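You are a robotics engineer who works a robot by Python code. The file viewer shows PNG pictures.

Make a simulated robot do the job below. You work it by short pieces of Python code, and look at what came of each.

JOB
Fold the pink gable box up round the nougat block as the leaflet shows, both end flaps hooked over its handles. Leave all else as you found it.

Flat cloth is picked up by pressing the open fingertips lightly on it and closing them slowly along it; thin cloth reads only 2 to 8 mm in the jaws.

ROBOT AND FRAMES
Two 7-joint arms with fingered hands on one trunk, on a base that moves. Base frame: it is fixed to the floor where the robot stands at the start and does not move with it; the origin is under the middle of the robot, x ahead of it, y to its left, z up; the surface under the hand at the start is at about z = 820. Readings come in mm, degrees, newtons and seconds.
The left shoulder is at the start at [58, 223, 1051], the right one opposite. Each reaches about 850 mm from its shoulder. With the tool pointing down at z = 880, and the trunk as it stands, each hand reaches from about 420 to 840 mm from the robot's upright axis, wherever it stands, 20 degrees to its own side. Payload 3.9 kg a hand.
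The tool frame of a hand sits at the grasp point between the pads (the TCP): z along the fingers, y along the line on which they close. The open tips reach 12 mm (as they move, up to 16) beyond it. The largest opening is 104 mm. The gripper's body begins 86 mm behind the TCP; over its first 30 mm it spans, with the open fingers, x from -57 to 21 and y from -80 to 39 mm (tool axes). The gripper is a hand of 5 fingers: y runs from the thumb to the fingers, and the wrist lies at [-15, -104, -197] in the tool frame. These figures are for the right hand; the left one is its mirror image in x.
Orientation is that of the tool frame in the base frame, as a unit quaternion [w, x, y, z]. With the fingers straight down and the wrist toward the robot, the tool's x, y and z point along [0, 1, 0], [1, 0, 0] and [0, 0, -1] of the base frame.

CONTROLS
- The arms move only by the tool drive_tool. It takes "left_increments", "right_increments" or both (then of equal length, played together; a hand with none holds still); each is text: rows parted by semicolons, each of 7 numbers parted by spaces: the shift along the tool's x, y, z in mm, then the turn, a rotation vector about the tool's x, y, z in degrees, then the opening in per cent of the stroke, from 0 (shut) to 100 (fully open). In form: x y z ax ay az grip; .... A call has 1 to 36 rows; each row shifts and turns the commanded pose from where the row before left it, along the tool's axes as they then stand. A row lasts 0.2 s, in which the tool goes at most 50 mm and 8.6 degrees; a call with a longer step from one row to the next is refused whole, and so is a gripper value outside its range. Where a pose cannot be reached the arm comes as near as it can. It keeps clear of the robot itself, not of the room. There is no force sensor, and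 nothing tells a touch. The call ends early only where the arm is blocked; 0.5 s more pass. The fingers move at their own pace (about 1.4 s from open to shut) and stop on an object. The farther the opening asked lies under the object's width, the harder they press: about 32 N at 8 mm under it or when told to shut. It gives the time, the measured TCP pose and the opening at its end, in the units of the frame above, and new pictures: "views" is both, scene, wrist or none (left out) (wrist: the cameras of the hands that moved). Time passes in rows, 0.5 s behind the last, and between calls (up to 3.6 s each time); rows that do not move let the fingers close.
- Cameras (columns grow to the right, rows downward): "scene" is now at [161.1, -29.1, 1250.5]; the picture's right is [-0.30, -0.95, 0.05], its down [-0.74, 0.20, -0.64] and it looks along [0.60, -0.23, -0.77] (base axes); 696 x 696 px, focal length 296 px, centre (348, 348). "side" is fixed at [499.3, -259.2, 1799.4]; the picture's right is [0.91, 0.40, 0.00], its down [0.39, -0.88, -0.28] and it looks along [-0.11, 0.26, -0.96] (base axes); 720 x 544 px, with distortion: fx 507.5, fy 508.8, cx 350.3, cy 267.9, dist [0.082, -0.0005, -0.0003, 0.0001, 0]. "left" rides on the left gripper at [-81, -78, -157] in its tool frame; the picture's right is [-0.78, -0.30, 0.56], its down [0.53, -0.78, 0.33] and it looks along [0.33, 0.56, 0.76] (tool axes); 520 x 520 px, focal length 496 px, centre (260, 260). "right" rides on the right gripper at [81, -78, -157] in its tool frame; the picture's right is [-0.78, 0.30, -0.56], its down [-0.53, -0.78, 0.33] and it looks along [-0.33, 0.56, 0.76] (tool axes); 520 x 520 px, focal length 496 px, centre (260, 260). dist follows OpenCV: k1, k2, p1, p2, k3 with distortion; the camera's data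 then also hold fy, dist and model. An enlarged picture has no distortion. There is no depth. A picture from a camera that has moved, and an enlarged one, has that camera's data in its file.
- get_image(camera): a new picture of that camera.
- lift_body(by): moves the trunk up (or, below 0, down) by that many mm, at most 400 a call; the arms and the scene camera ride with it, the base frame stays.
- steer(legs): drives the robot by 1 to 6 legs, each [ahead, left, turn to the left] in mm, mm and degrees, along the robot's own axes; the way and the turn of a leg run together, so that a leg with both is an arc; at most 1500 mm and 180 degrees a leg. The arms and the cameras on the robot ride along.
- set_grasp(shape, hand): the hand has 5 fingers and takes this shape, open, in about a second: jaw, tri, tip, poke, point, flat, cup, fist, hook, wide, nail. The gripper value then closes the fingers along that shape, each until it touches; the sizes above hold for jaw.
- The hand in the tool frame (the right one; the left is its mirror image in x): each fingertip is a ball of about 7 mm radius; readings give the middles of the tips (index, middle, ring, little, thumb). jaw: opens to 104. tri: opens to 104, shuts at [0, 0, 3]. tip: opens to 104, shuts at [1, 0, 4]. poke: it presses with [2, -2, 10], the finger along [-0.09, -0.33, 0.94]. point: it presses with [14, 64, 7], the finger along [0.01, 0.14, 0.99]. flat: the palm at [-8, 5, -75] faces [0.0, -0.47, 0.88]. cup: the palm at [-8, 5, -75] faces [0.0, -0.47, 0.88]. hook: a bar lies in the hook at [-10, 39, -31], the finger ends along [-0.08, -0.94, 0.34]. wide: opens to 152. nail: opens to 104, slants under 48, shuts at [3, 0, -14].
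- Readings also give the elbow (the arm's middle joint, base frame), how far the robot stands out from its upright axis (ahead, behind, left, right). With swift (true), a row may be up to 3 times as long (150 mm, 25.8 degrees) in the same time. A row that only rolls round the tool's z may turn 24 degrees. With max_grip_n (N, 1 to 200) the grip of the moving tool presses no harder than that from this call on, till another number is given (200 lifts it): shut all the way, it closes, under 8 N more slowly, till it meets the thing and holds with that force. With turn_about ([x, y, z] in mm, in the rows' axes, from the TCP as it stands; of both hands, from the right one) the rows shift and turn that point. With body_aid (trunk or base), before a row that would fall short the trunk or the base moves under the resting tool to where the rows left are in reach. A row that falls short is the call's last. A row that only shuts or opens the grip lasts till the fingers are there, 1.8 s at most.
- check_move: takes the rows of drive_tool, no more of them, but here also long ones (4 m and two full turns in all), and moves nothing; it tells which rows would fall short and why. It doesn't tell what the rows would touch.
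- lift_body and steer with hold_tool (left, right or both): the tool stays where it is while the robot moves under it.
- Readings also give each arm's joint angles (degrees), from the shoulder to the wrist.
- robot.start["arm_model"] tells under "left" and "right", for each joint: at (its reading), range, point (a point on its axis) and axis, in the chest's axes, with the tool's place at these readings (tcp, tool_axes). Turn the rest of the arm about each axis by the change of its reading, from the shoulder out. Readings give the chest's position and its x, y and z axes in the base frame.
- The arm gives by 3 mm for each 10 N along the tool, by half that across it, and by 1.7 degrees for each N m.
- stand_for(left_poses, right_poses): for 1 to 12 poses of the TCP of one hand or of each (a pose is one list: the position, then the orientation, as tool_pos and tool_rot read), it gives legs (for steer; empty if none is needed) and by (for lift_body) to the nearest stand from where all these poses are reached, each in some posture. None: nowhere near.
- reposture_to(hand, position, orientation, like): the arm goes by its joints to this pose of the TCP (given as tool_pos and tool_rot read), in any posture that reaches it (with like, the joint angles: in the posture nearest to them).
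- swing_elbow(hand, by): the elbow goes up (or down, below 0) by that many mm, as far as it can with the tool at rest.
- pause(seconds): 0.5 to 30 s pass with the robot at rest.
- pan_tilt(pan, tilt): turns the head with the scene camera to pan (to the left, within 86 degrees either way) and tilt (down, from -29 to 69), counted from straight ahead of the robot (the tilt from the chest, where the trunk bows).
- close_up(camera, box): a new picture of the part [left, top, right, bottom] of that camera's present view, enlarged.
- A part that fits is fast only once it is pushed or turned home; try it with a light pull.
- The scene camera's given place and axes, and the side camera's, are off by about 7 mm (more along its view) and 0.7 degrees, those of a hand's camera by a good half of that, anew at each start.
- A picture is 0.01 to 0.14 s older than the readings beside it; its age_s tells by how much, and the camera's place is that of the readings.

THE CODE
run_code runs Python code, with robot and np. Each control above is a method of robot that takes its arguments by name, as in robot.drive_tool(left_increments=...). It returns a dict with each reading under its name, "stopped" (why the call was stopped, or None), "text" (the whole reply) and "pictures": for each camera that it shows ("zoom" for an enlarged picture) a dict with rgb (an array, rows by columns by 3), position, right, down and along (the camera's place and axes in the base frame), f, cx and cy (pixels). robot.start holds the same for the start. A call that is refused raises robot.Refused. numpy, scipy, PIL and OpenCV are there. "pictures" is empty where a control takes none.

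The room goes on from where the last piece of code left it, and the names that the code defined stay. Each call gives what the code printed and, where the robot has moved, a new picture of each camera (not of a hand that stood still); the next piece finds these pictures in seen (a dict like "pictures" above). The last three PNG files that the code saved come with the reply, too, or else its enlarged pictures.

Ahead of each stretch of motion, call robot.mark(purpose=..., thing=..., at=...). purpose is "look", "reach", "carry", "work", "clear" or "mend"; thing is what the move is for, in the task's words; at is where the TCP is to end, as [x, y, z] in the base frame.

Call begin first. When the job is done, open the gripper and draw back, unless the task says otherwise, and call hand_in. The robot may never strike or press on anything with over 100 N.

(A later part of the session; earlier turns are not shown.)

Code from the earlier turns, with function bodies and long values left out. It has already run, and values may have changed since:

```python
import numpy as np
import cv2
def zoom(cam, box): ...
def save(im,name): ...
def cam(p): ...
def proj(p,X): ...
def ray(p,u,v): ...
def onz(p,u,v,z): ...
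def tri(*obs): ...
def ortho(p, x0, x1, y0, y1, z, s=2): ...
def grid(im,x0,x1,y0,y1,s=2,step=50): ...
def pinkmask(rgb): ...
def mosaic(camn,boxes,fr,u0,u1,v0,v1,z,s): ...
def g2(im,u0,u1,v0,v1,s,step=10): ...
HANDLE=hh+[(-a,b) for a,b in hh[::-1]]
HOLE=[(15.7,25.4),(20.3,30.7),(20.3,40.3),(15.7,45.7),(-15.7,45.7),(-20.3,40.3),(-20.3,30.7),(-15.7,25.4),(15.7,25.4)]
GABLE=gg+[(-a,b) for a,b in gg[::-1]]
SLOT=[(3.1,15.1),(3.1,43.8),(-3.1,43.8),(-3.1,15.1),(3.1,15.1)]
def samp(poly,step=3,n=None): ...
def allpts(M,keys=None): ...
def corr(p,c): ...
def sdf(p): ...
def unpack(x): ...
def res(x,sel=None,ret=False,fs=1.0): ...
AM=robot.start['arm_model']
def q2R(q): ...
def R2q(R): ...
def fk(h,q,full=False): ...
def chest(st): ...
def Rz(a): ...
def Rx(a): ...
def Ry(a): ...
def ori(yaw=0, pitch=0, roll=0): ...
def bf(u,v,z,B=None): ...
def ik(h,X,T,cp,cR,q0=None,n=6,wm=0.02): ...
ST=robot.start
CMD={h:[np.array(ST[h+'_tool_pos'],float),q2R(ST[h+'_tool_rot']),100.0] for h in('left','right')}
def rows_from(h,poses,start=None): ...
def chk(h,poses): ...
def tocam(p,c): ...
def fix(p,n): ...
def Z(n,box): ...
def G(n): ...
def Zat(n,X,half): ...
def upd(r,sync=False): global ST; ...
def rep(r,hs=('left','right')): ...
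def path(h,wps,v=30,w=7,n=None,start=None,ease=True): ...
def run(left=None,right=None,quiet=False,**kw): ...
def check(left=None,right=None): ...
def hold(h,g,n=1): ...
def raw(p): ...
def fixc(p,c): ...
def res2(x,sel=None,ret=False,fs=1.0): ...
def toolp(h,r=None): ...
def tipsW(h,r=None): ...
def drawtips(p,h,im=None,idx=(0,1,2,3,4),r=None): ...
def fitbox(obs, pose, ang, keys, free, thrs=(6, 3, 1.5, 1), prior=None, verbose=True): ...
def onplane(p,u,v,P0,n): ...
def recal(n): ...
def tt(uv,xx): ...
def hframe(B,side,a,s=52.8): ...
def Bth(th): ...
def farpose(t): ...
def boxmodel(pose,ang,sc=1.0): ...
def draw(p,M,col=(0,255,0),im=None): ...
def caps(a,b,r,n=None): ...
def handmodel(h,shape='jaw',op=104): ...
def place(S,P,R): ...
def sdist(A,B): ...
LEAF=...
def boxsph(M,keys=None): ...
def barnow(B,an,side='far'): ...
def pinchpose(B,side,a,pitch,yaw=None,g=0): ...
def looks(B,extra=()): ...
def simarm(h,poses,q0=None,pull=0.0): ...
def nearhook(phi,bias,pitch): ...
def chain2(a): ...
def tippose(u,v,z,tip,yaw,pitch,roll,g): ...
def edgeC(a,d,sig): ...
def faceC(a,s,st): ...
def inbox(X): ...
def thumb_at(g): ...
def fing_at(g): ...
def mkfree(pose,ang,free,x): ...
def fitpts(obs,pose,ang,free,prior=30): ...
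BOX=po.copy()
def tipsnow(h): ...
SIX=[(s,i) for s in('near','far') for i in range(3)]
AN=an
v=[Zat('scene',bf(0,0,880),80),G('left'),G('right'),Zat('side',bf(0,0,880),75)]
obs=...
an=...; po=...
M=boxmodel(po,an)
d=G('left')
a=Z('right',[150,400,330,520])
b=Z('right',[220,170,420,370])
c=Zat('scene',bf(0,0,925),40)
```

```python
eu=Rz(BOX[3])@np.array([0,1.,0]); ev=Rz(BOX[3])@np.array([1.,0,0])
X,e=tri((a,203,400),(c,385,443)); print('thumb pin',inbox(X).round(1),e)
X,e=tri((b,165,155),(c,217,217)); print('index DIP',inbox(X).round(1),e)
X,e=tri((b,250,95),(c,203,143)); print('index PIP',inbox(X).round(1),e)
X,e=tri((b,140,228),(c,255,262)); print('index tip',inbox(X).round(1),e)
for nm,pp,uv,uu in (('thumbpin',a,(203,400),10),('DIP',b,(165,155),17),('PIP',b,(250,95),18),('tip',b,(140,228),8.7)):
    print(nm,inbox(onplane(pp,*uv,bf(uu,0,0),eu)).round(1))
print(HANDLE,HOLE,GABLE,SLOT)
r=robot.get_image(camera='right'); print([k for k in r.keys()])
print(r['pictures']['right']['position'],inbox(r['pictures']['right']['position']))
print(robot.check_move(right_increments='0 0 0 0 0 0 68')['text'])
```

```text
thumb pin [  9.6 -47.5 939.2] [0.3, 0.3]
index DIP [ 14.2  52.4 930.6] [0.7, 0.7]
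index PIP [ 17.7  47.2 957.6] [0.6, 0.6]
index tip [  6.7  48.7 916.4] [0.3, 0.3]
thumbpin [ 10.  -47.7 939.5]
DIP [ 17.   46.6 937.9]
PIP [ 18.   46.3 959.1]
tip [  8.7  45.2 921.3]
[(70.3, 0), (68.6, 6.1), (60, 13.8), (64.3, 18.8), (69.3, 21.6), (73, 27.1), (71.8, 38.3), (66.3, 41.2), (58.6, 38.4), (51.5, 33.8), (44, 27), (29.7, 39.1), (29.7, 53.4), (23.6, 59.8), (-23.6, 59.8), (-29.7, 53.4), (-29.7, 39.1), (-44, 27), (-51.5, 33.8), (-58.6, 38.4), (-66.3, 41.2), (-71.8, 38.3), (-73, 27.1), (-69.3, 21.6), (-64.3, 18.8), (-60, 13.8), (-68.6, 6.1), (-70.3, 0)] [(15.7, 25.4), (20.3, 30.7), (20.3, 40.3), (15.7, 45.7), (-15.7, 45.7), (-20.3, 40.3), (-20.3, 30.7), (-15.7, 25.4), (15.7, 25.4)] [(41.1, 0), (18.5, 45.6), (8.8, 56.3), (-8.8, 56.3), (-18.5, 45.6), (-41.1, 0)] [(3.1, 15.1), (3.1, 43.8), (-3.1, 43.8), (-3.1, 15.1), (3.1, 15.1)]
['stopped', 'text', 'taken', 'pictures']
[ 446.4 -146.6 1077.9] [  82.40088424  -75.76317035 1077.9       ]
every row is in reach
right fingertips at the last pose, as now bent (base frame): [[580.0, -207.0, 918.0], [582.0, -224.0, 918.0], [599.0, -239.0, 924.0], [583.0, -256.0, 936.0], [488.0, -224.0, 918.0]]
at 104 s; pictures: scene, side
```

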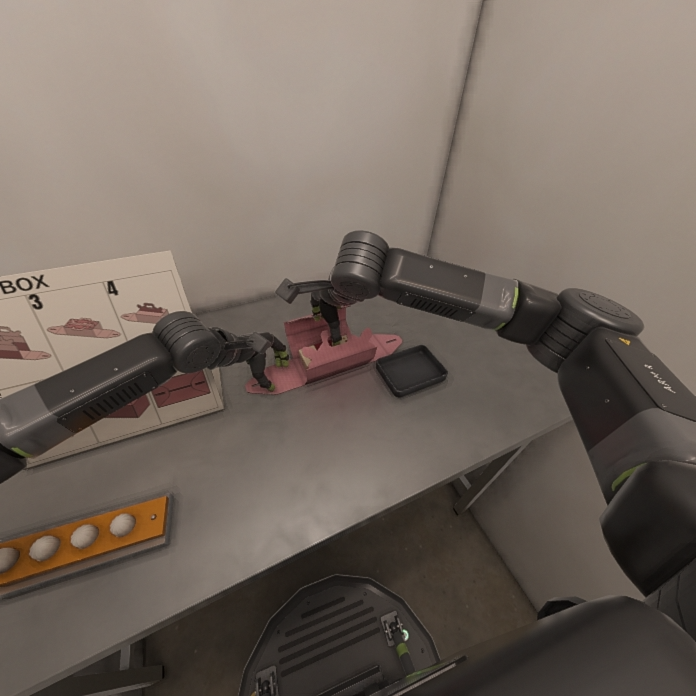

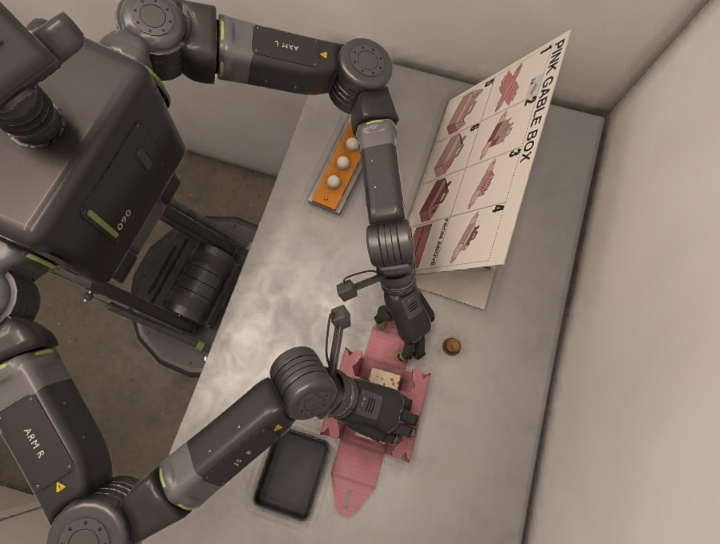

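```python
B0=np.array([532,-222,821.3,6.1]); A0={'near':[59,22,61],'far':[51,39,58],'left':[0,0],'right':[0,0]}
S=[Zat('scene',bf(0,0,880),75),Zat('side',bf(-20,0,860),110),G('right'),G('left')]
M=boxmodel(B0,A0)
save(draw(S[0],M),'a.png'); save(draw(S[1],M),'b.png'); save(np.hstack([cv2.resize(draw(S[2],M),None,fx=1.5,fy=1.5),cv2.resize(draw(S[3],M),None,fx=1.5,fy=1.5)]),'c.png')
```

```text
at 104 s; pictures: a.png, b.png, c.png
```

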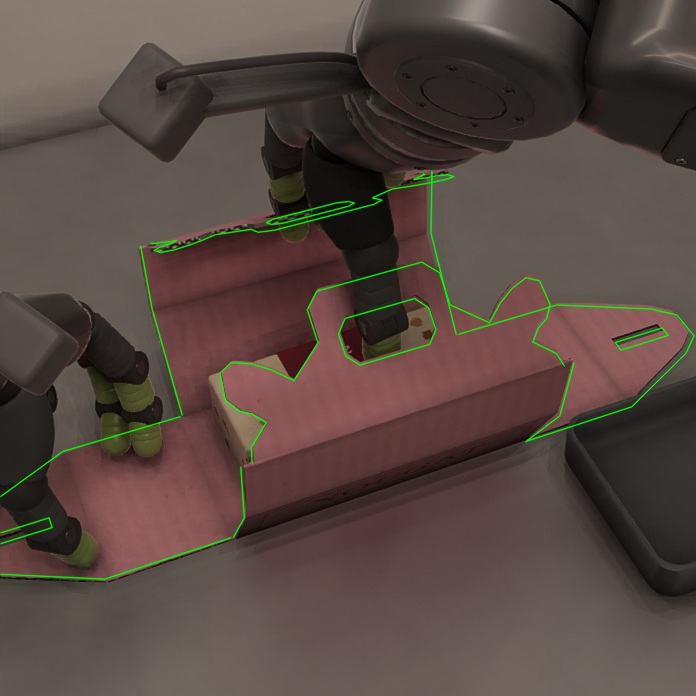

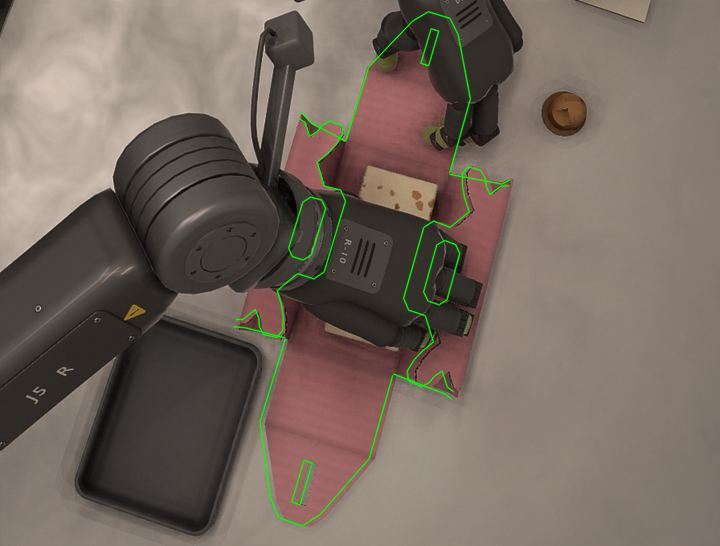

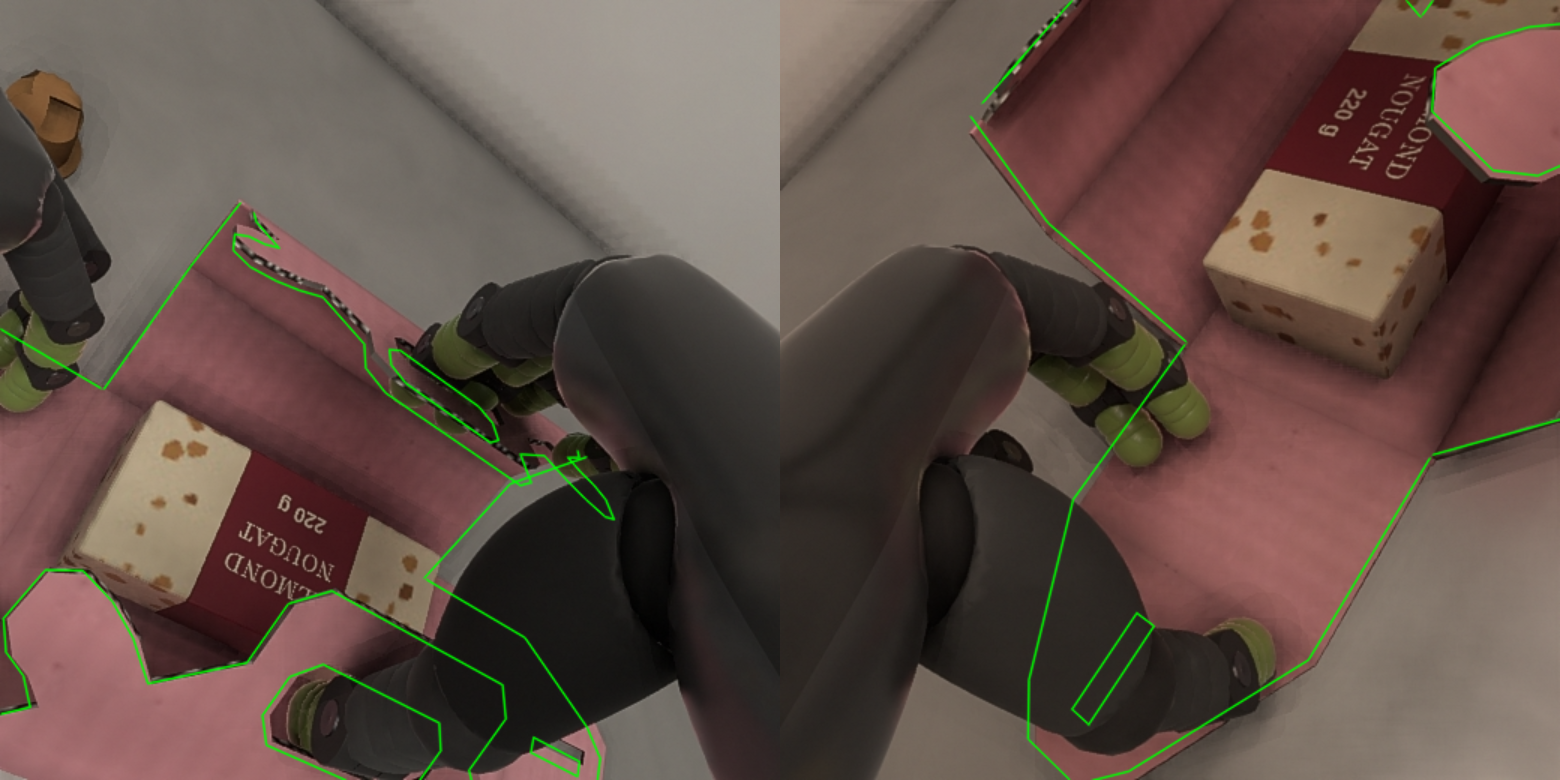

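```python
BOX=np.array([532.5,-222,821.3,6.3])
print(inbox(CMD['right'][0]),inbox(CMD['left'][0]))
HL=handmodel('left','tri',104); HR=handmodel('right','wide',30)
Mc=boxmodel(BOX,{'near':[80,27,32],'far':[75,33,32],'left':[0,0],'right':[0,0]})
for roll in(-55,-62,-70):
  for rr in (0,8):
    for u in(105,50):
        PL=place(HL,bf(u,0,908),ori(BOX[3],0,roll)); PR=place(HR,bf(1,2,928),ori(BOX[3],0,rr))
        print(roll,rr,u,sdist(PL,PR),sdist(PL,LEAF if isinstance(LEAF,dict) else {'leaf':LEAF}),sdist(PL,boxsph(Mc)))
for roll in(-55,-62,-70):
    ps=path('left',[(bf(125,0,860),ori(BOX[3]-25,0,-25),70),(bf(105,0,908),ori(BOX[3],0,roll),100),(bf(50,0,908),ori(BOX[3],0,roll),100)])
    check(left=ps); print(simarm('left',ps)[-1])
```

```text
[2.35064520e+00 7.88928879e-01 9.21000000e+02] [ 1.24798412e+02 -4.07794897e-01  8.33400000e+02]
-55 0 105 (52.4, 'cam', 'cam') (15.4, 'palm', 'leaf') (18.1, 'fing', 'far_r1')
-55 0 50 (-0.5, 'cam', 'cam') (64.5, 'palm', 'leaf') (6.6, 'fing', 'far_r1')
-55 8 105 (78.3, 'cam', 'cam') (15.4, 'palm', 'leaf') (18.1, 'fing', 'far_r1')
-55 8 50 (25.8, 'cam', 'cam') (64.5, 'palm', 'leaf') (6.6, 'fing', 'far_r1')
-62 0 105 (74.3, 'cam', 'cam') (10.4, 'palm', 'leaf') (18.9, 'fing', 'far_r1')
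-62 0 50 (22.4, 'cam', 'cam') (58.3, 'palm', 'leaf') (5.7, 'fing', 'far_r1')
-62 8 105 (81.9, 'fing', 'fing') (10.4, 'palm', 'leaf') (18.9, 'fing', 'far_r1')
-62 8 50 (35.3, 'fing', 'fing') (58.3, 'palm', 'leaf') (5.7, 'fing', 'far_r1')
-70 0 105 (82.5, 'fing', 'fing') (6.3, 'palm', 'leaf') (19.8, 'fing', 'far_r1')
-70 0 50 (35.3, 'fing', 'fing') (48.5, 'wrist', 'leaf') (4.9, 'fing', 'far_r1')
-70 8 105 (82.7, 'fing', 'fing') (6.3, 'palm', 'leaf') (19.8, 'fing', 'far_r1')
-70 8 50 (35.8, 'fing', 'fing') (48.5, 'wrist', 'leaf') (4.9, 'fing', 'far_r1')
11 rows: ['every row is in reach']
(array([ 59.,  22., -64.,  98.,  29., -47.,  99.]), array([262., 245., 947.]), array([ 404.,  -15., 1009.]))
12 rows: ['every row is in reach']
(array([ 53.,  22., -60.,  98.,  28., -40.,  99.]), array([244., 246., 923.]), array([403.,  -4., 987.]))
13 rows: ['every row is in reach']
(array([ 47.,  21., -54.,  97.,  28., -32.,  96.]), array([222., 240., 897.]), array([402.,   6., 961.]))
at 104 s; pictures: scene, side
```

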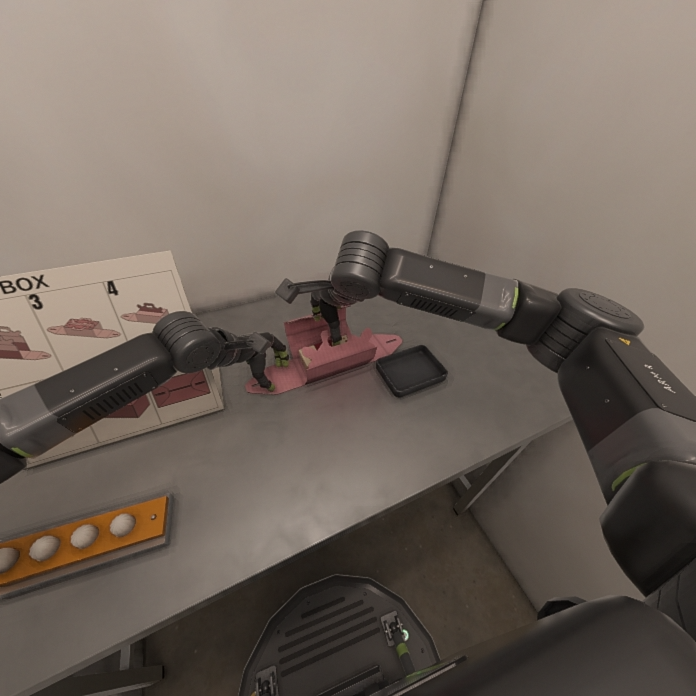

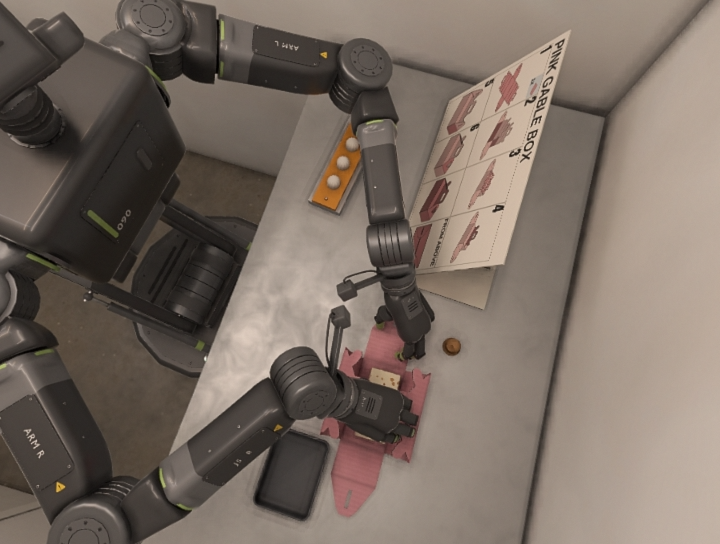

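```python
robot.mark(purpose='mend',thing='handles of the pink gable box',at=bf(2,1,926).round().tolist())
ps=path('right',[(bf(2,1,926),ori(BOX[3],0,4),16)],n=9)
r=run(right=ps+[ps[-1]]*2)
print([inbox(t).round(1) for t in tipsnow('right')])
S=[Zat('scene',bf(0,0,890),65),Zat('side',bf(0,0,880),100),G('right'),G('left')]
save(S[0]['rgb'],'a.png'); save(S[1]['rgb'],'b.png'); save(np.hstack([cv2.resize(S[2]['rgb'],None,fx=1.5,fy=1.5),cv2.resize(S[3]['rgb'],None,fx=1.5,fy=1.5)]),'c.png')
```

```text
t 106.6 stopped None
right [ 533.1 -217.6  926.4] err [-0.2  2.3  0.4] [ 0.2 -0.5 -0.1] open 16.6 wide q [80.5, 40.1, -70.8, 102.2, 53.4, -76.4, 55.1]
   tips [[6.3, 8.0, 2.9], [-11.1, 9.5, 1.1], [-26.4, 56.1, 0.8], [-42.6, 9.8, -11.6], [1.0, -11.8, 1.1]]
[array([ 10.1,   8.7, 924. ]), array([ -7.2,  10.8, 923. ]), array([-23.4,  57.3, 924. ]), array([-39.5,  11.2, 935. ]), array([  4.2, -11.1, 925. ])]
at 107 s; pictures: scene, right, side, a.png, b.png, c.png
```

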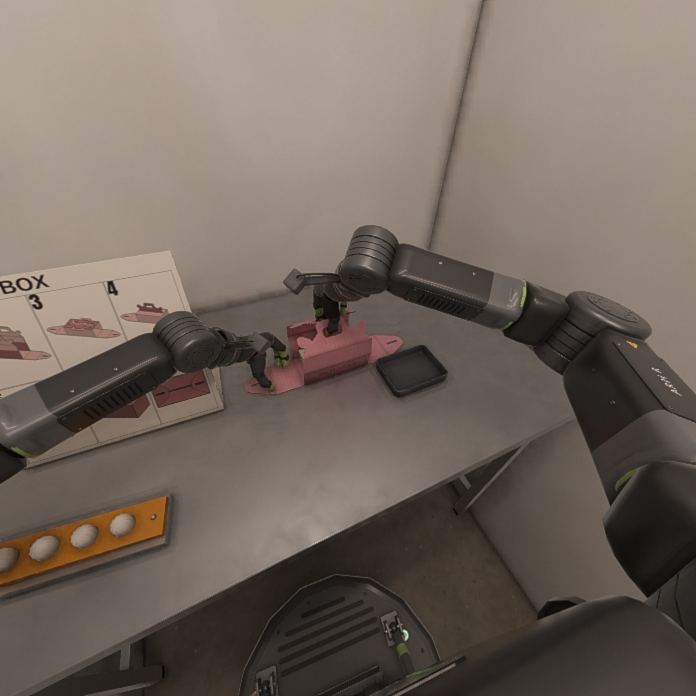

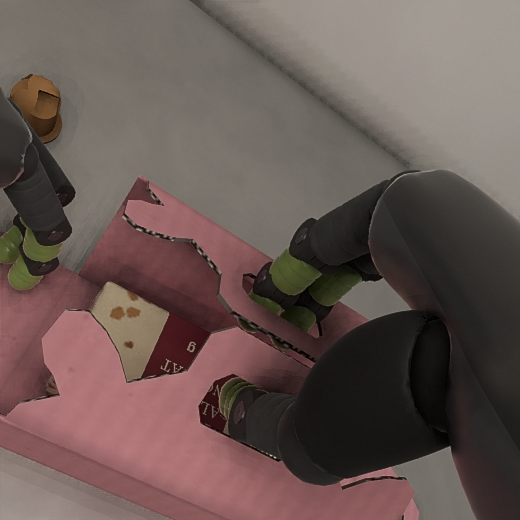

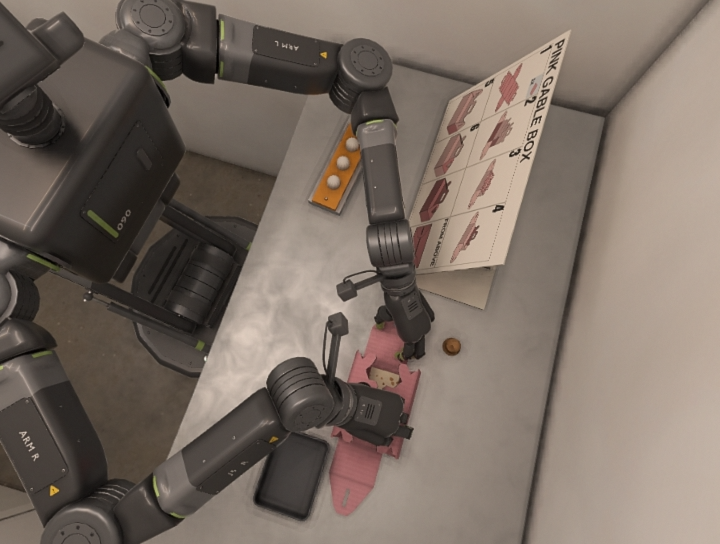

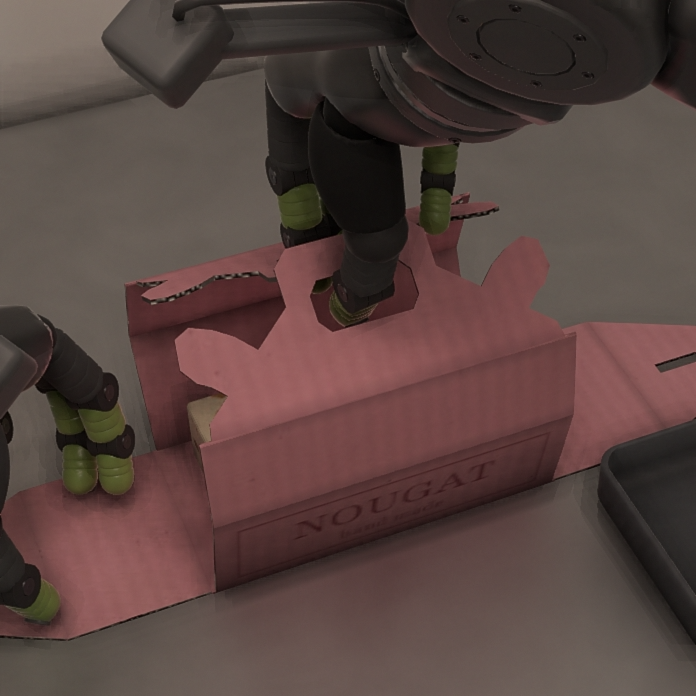

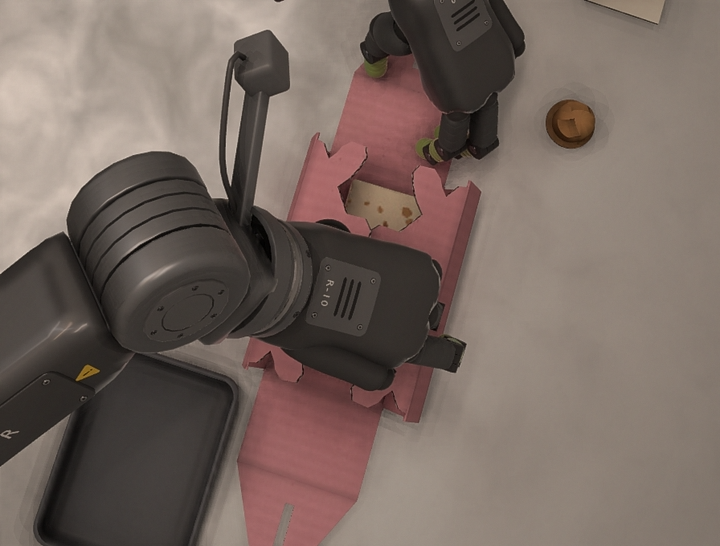

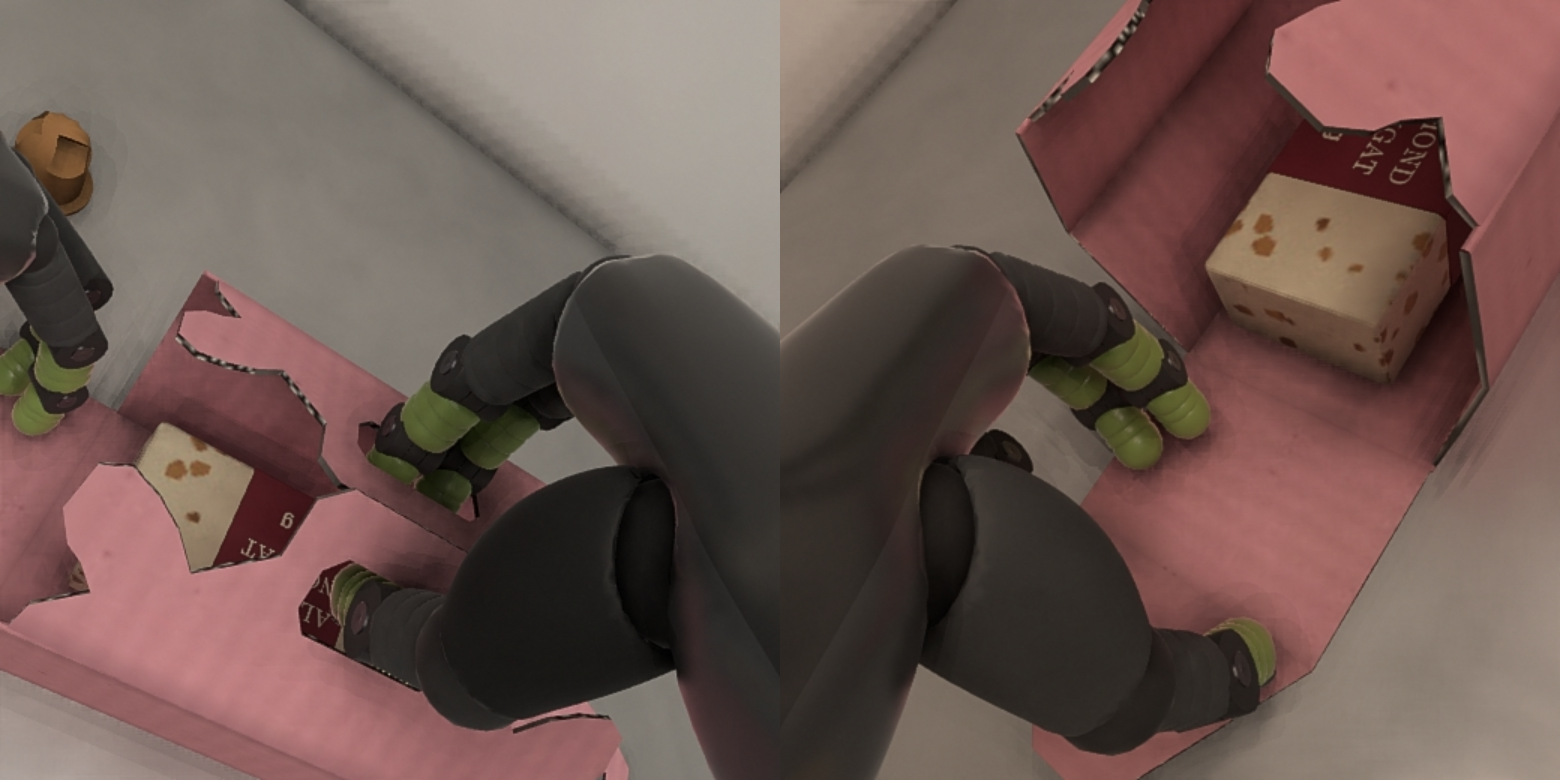

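```python
Lc=lambda x,y:((x-780)/1.5,y/1.5); Rc=lambda x,y:(x/1.5,y/1.5)
obs=[(S[0],'near_w1',1,(213,527)),(S[0],'near_r1',1,(201,445)),(S[0],'near_w1',0,(216,592)),(S[0],'near_w2',0,(553,480)),(S[0],'near_w2',1,(575,413)),(S[0],'near_r2',1,(576,330)),
(S[0],'near_h',13,(287,247)),(S[0],'near_h',12,(274,263)),(S[0],'near_h',10,(258,349)),(S[0],'far_r1',1,(125,285)),(S[0],'far_w1',1,(133,338)),(S[0],'far_r2',1,(467,194)),(S[0],'far_h',6,(141,297)),
(S[3],'far_r1',1,Lc(1018,132)),(S[3],'far_w1',1,Lc(1068,232)),(S[3],'far_w1',0,Lc(1186,352)),(S[3],'near_w1',0,Lc(1437,465)),(S[3],'near_w1',1,Lc(1485,388)),(S[3],'near_r1',1,Lc(1463,250)),
(S[2],'far_r1',1,Rc(206,272)),(S[2],'far_h',12,Rc(322,460)),(S[2],'far_h',11,Rc(325,422)),(S[2],'far_h',10,Rc(285,372)),(S[2],'near_h',10,Rc(192,572)),(S[2],'near_h',13,Rc(347,488))]
po,an=fitpts(obs,BOX,{'near':[80,27,32],'far':[70,40,45],'left':[0,0],'right':[0,0]},['x','y','th']+SIX if not isinstance(SIX[0],str) else SIX)
print(po.round(1),{k:np.round(v) for k,v in an.items()})
M=boxmodel(po,an)
for s_ in('near','far'):
    print(s_,'shoulder',inbox(M[s_+'_w1'][1]).round(1),'base',inbox(M[s_+'_r1'][1]).round(1),'hole',inbox(M[s_+'_hole'][0]).round(1),inbox(M[s_+'_hole'][3]).round(1),'top',inbox(M[s_+'_h'][13]).round(1))
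save(draw(S[0],M),'a.png');save(np.hstack([cv2.resize(draw(S[2],M),None,fx=1.5,fy=1.5),cv2.resize(draw(S[3],M),None,fx=1.5,fy=1.5)]),'c.png')
```

```text
resid [0.9 1.6 1.1 1.2 0.4 0.9 1.1 2.2 0.1 2.6 4.1 1.9 2.6 1.9 2.  1.5 0.8 1.8
 2.7 2.7 0.7 1.2 1.5 0.5 2.7]
[ 529.  -221.   821.3    6.2] {'near': array([77., 19., 44.]), 'far': array([65., 42., 41.]), 'left': array([0., 0.]), 'right': array([0., 0.])}
near shoulder [ 76.5 -56.7 875.4] base [ 76.5 -52.1 915.6] hole [ 17.2 -32.8 931.9] [ 17.1 -17.2 944.9] top [ 25.   -6.3 953.9]
far shoulder [ 76.3  61.7 871.4] base [ 76.3  49.8 910.1] hole [ 17.   28.1 923.5] [ 17.1  10.8 934.1] top [ 25.   -1.2 941.5]
at 107 s; pictures: a.png, c.png
```

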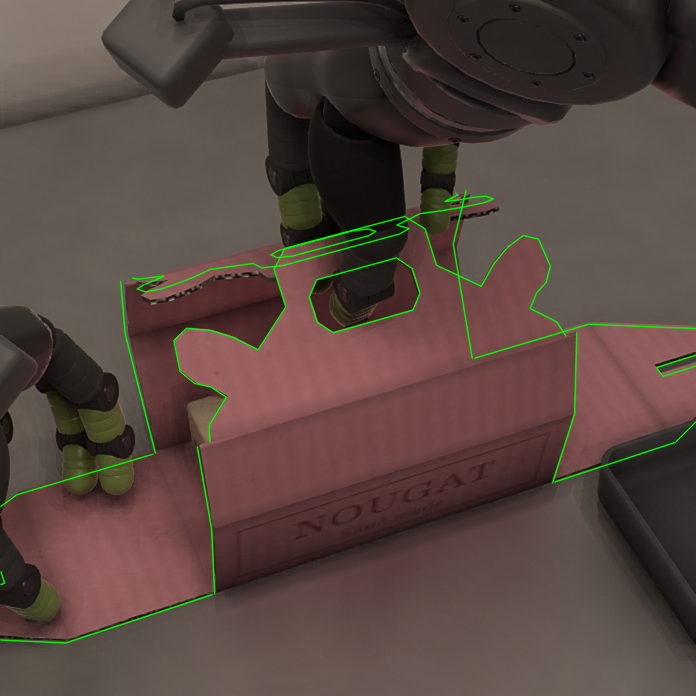

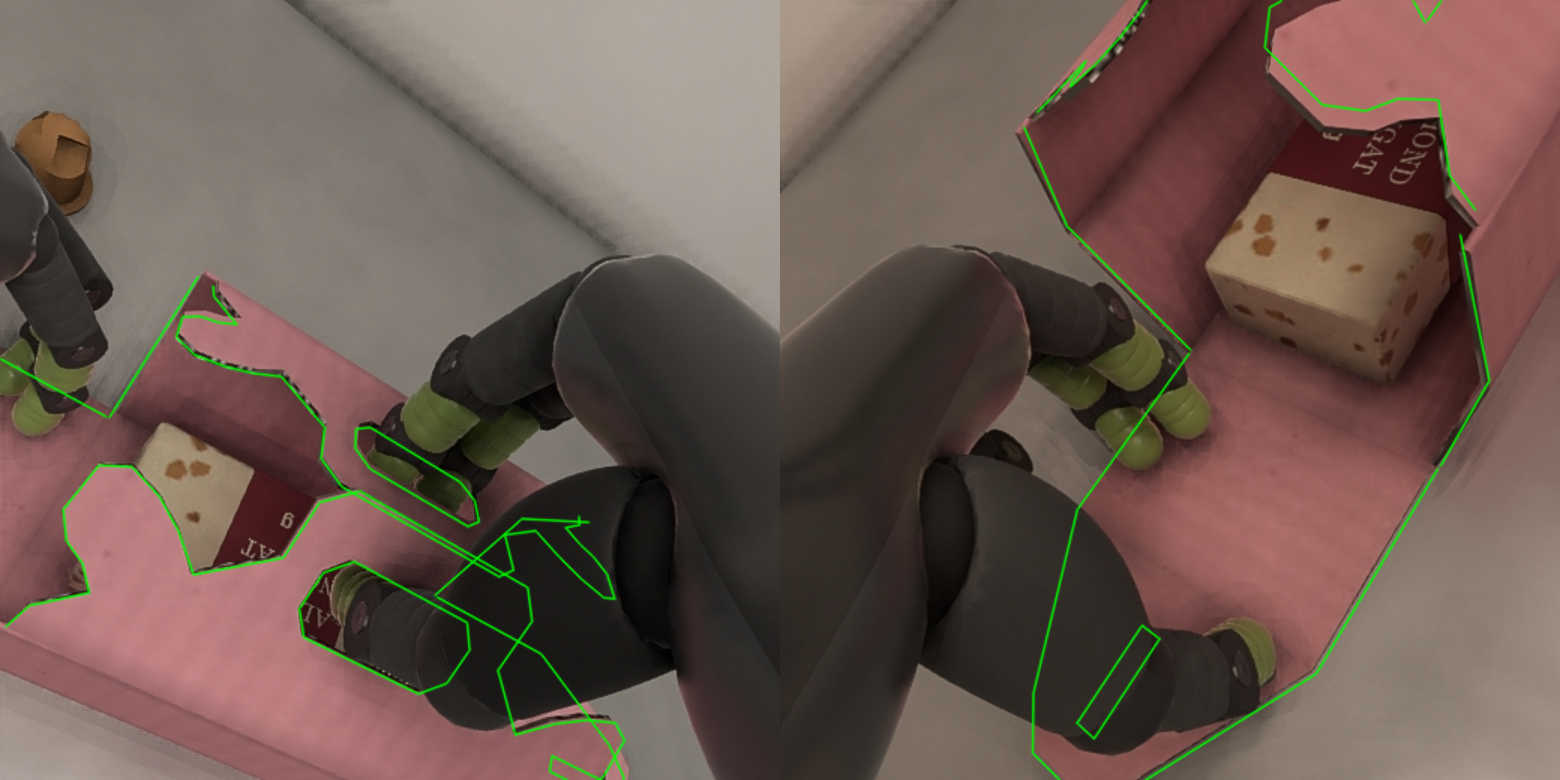

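```python
robot.mark(purpose='mend',thing='handles of the pink gable box',at=bf(2,-1,968).round().tolist())
R_=CMD['right'][1]
ps=[(bf(2,v,z),R_,g) for v,z,g in((1,930,16),(0,937,18.5),(-1,945,20.5),(-1,953,22.5),(-1,961,24.5),(-1,968,26.5))]
r=run(right=ps)
print([inbox(t).round(1) for t in tipsnow('right')])
def four(X=None,half=65):
    X=bf(0,0,890) if X is None else X
    S=[Zat('scene',X,half),Zat('side',X,half*1.5),G('right'),G('left')]
    save(S[0]['rgb'],'a.png'); save(S[1]['rgb'],'b.png'); save(np.hstack([cv2.resize(S[2]['rgb'],None,fx=1.5,fy=1.5),cv2.resize(S[3]['rgb'],None,fx=1.5,fy=1.5)]),'c.png')
    return S
S=four()
```

```text
t 109.0 stopped None
right [ 531.6 -219.6  968.3] err [0.3 0.5 0.3] [-0.1 -0.2 -0.1] open 38.4 wide q [85.1, 40.1, -69.5, 102.2, 57.9, -80.0, 54.1]
   tips [[6.3, 27.0, 3.9], [-10.1, 26.7, 3.5], [-28.4, 28.1, 0.1], [-41.5, 28.9, -12.4], [-0.1, -27.9, 3.2]]
[array([ 10.2,  25.8, 965. ]), array([ -6.9,  25.9, 964. ]), array([-24.1,  27. , 967. ]), array([-38.2,  27.5, 978. ]), array([  4.2, -29.2, 965. ])]
at 109 s; pictures: scene, right, side, a.png, b.png, c.png
```

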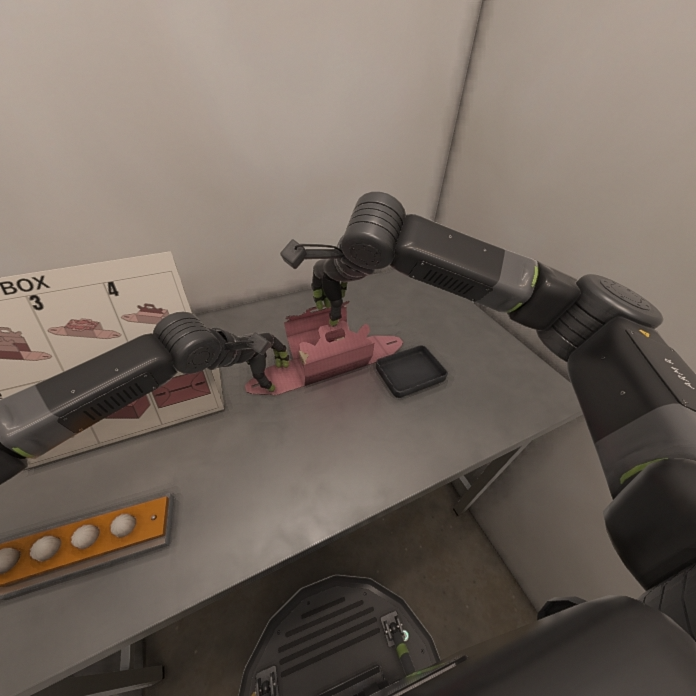

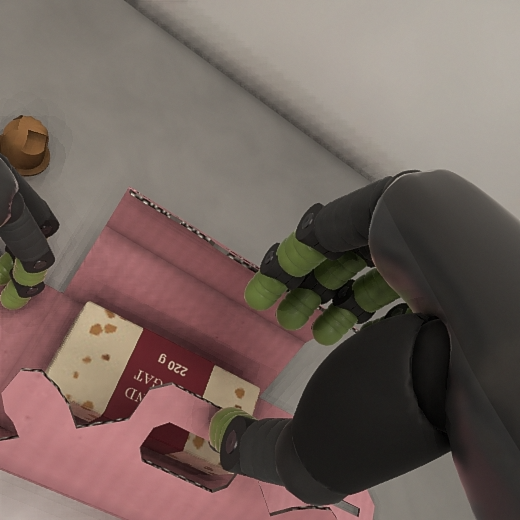

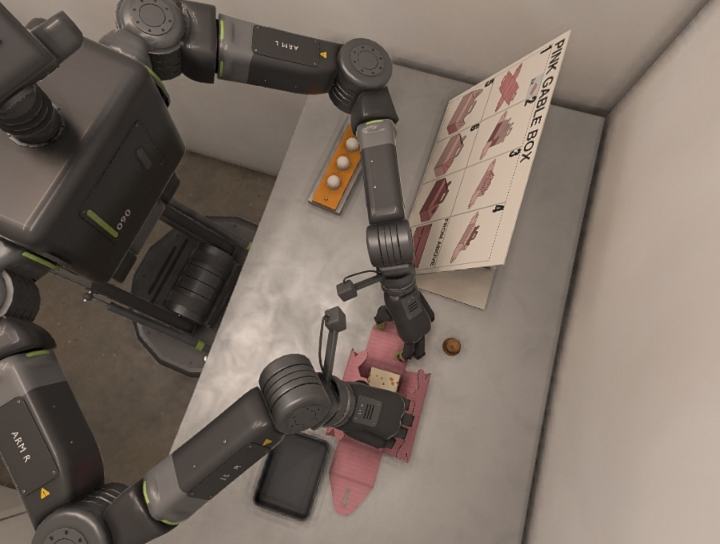

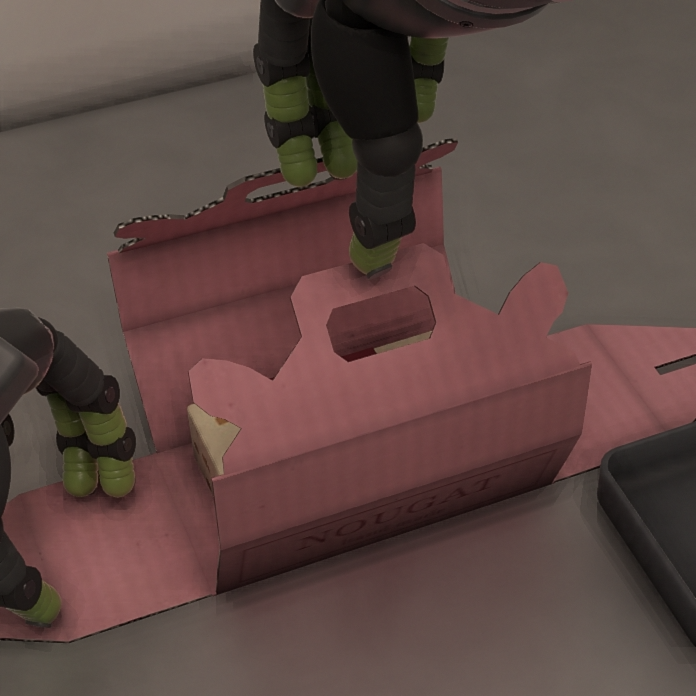

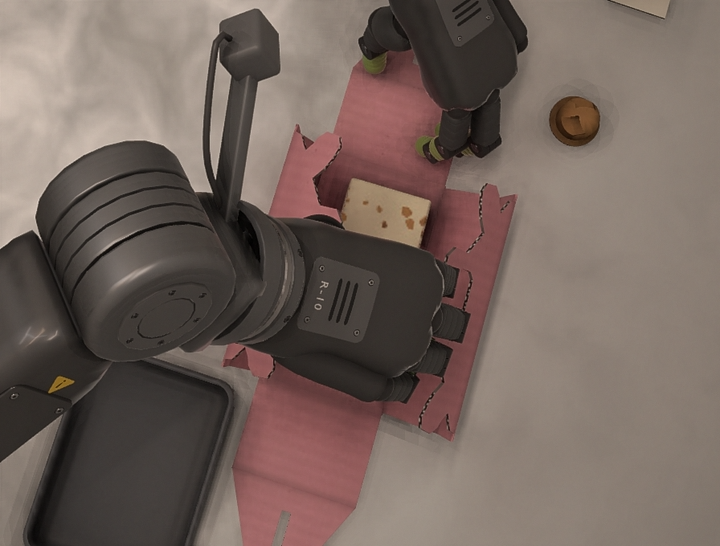

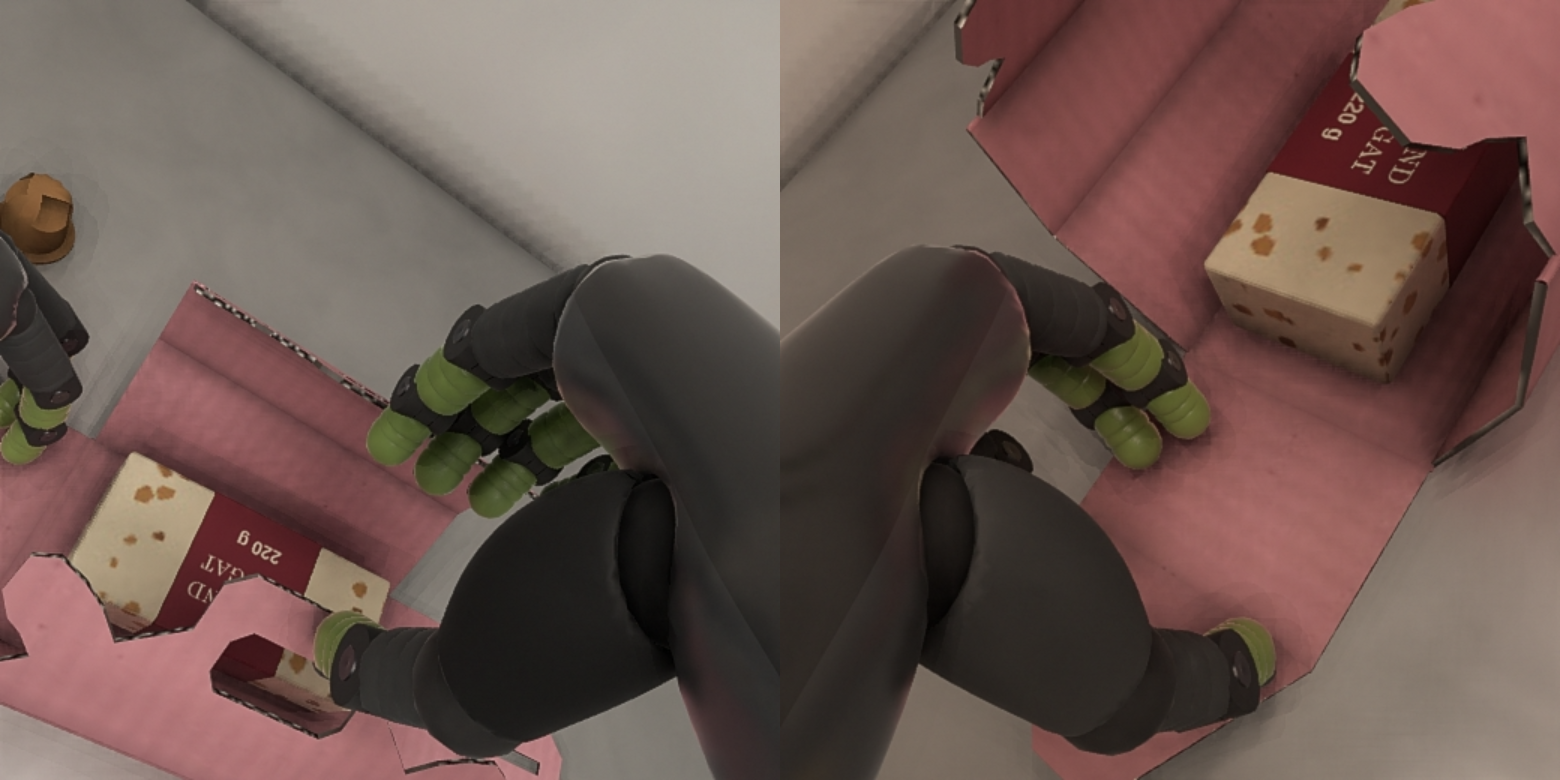

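```python
obs=[(S[0],'near_w1',0,(217,593)),(S[0],'near_w1',1,(221,548)),(S[0],'near_r1',1,(211,478)),(S[0],'near_w2',0,(553,481)),(S[0],'near_w2',1,(580,433)),(S[0],'near_r2',1,(591,362)),
(S[0],'near_h',13,(304,274)),(S[0],'near_h',12,(291,297)),(S[0],'near_h',10,(274,379)),(S[0],'far_w1',0,(157,452)),(S[0],'far_r1',1,(109,254)),(S[0],'far_w1',1,(124,331)),(S[0],'far_r2',1,(441,169)),(S[0],'far_h',6,(114,234)),(S[0],'far_h',21,(457,143)),
(S[3],'far_r1',1,Lc(968,127)),(S[3],'far_w1',1,Lc(1056,237)),(S[3],'far_w1',0,Lc(1186,352)),(S[3],'near_w1',0,Lc(1437,465)),(S[3],'near_w1',1,Lc(1522,405)),(S[3],'near_r1',1,Lc(1545,280)),
(S[2],'far_r1',1,Rc(194,283)),(S[2],'far_w1',1,Rc(161,339)),(S[2],'far_w1',0,Rc(95,440)),(S[2],'near_h',10,Rc(117,640)),(S[2],'near_h',13,Rc(258,575)),(S[1],'far_h',6,(484,184)),(S[1],'far_r1',1,(517,195)),(S[1],'far_r2',1,(451,440))]
po,an=fitpts(obs,BOX,{'near':[65,20,40],'far':[55,30,30],'left':[0,0],'right':[0,0]},['x','y','th']+SIX)
def show(po,an,S=None):
    print(po.round(1),{k:np.round(v) for k,v in an.items()})
    M=boxmodel(po,an)
    for s_ in('near','far'):
        print(s_,'shoulder',inbox(M[s_+'_w1'][1]).round(1),'base',inbox(M[s_+'_r1'][1]).round(1),'hole',inbox(M[s_+'_hole'][0]).round(1),inbox(M[s_+'_hole'][3]).round(1),'top',inbox(M[s_+'_h'][13]).round(1),'ear',inbox(M[s_+'_h'][7]).round(1))
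    if S: save(draw(S[0],M),'a.png');save(draw(S[1],M),'b.png');save(np.hstack([cv2.resize(draw(S[2],M),None,fx=1.5,fy=1.5),cv2.resize(draw(S[3],M),None,fx=1.5,fy=1.5)]),'c.png')
    return M
M=show(po,an,S)
```

```text
resid [0.9 0.7 0.5 1.2 1.3 0.7 1.2 0.6 0.6 0.5 1.1 1.6 0.1 2.8 1.1 0.9 3.5 2.
 1.  1.6 2.3 1.5 2.3 3.1 1.2 0.2 0.4 0.3 1.5]
[ 529.7 -221.6  821.3    6. ] {'near': array([69., 20., 47.]), 'far': array([48., 40., 41.]), 'left': array([0., 0.]), 'right': array([0., 0.])}
near shoulder [ 76.1 -63.8 872.9] base [ 76.1 -64.7 913.4] hole [ 16.7 -46.8 931. ] [ 16.6 -32.2 945.1] top [ 24.4 -22.  954.8] ear [ 67.2 -35.1 941.9]
far shoulder [ 75.2  76.5 862.2] base [ 75.2  78.3 902.6] hole [ 16.   62.1 922.5] [ 16.1  49.4 938.4] top [ 24.   40.7 949.4] ear [ 66.7  52.5 934.8]
at 109 s; pictures: a.png, b.png, c.png
```

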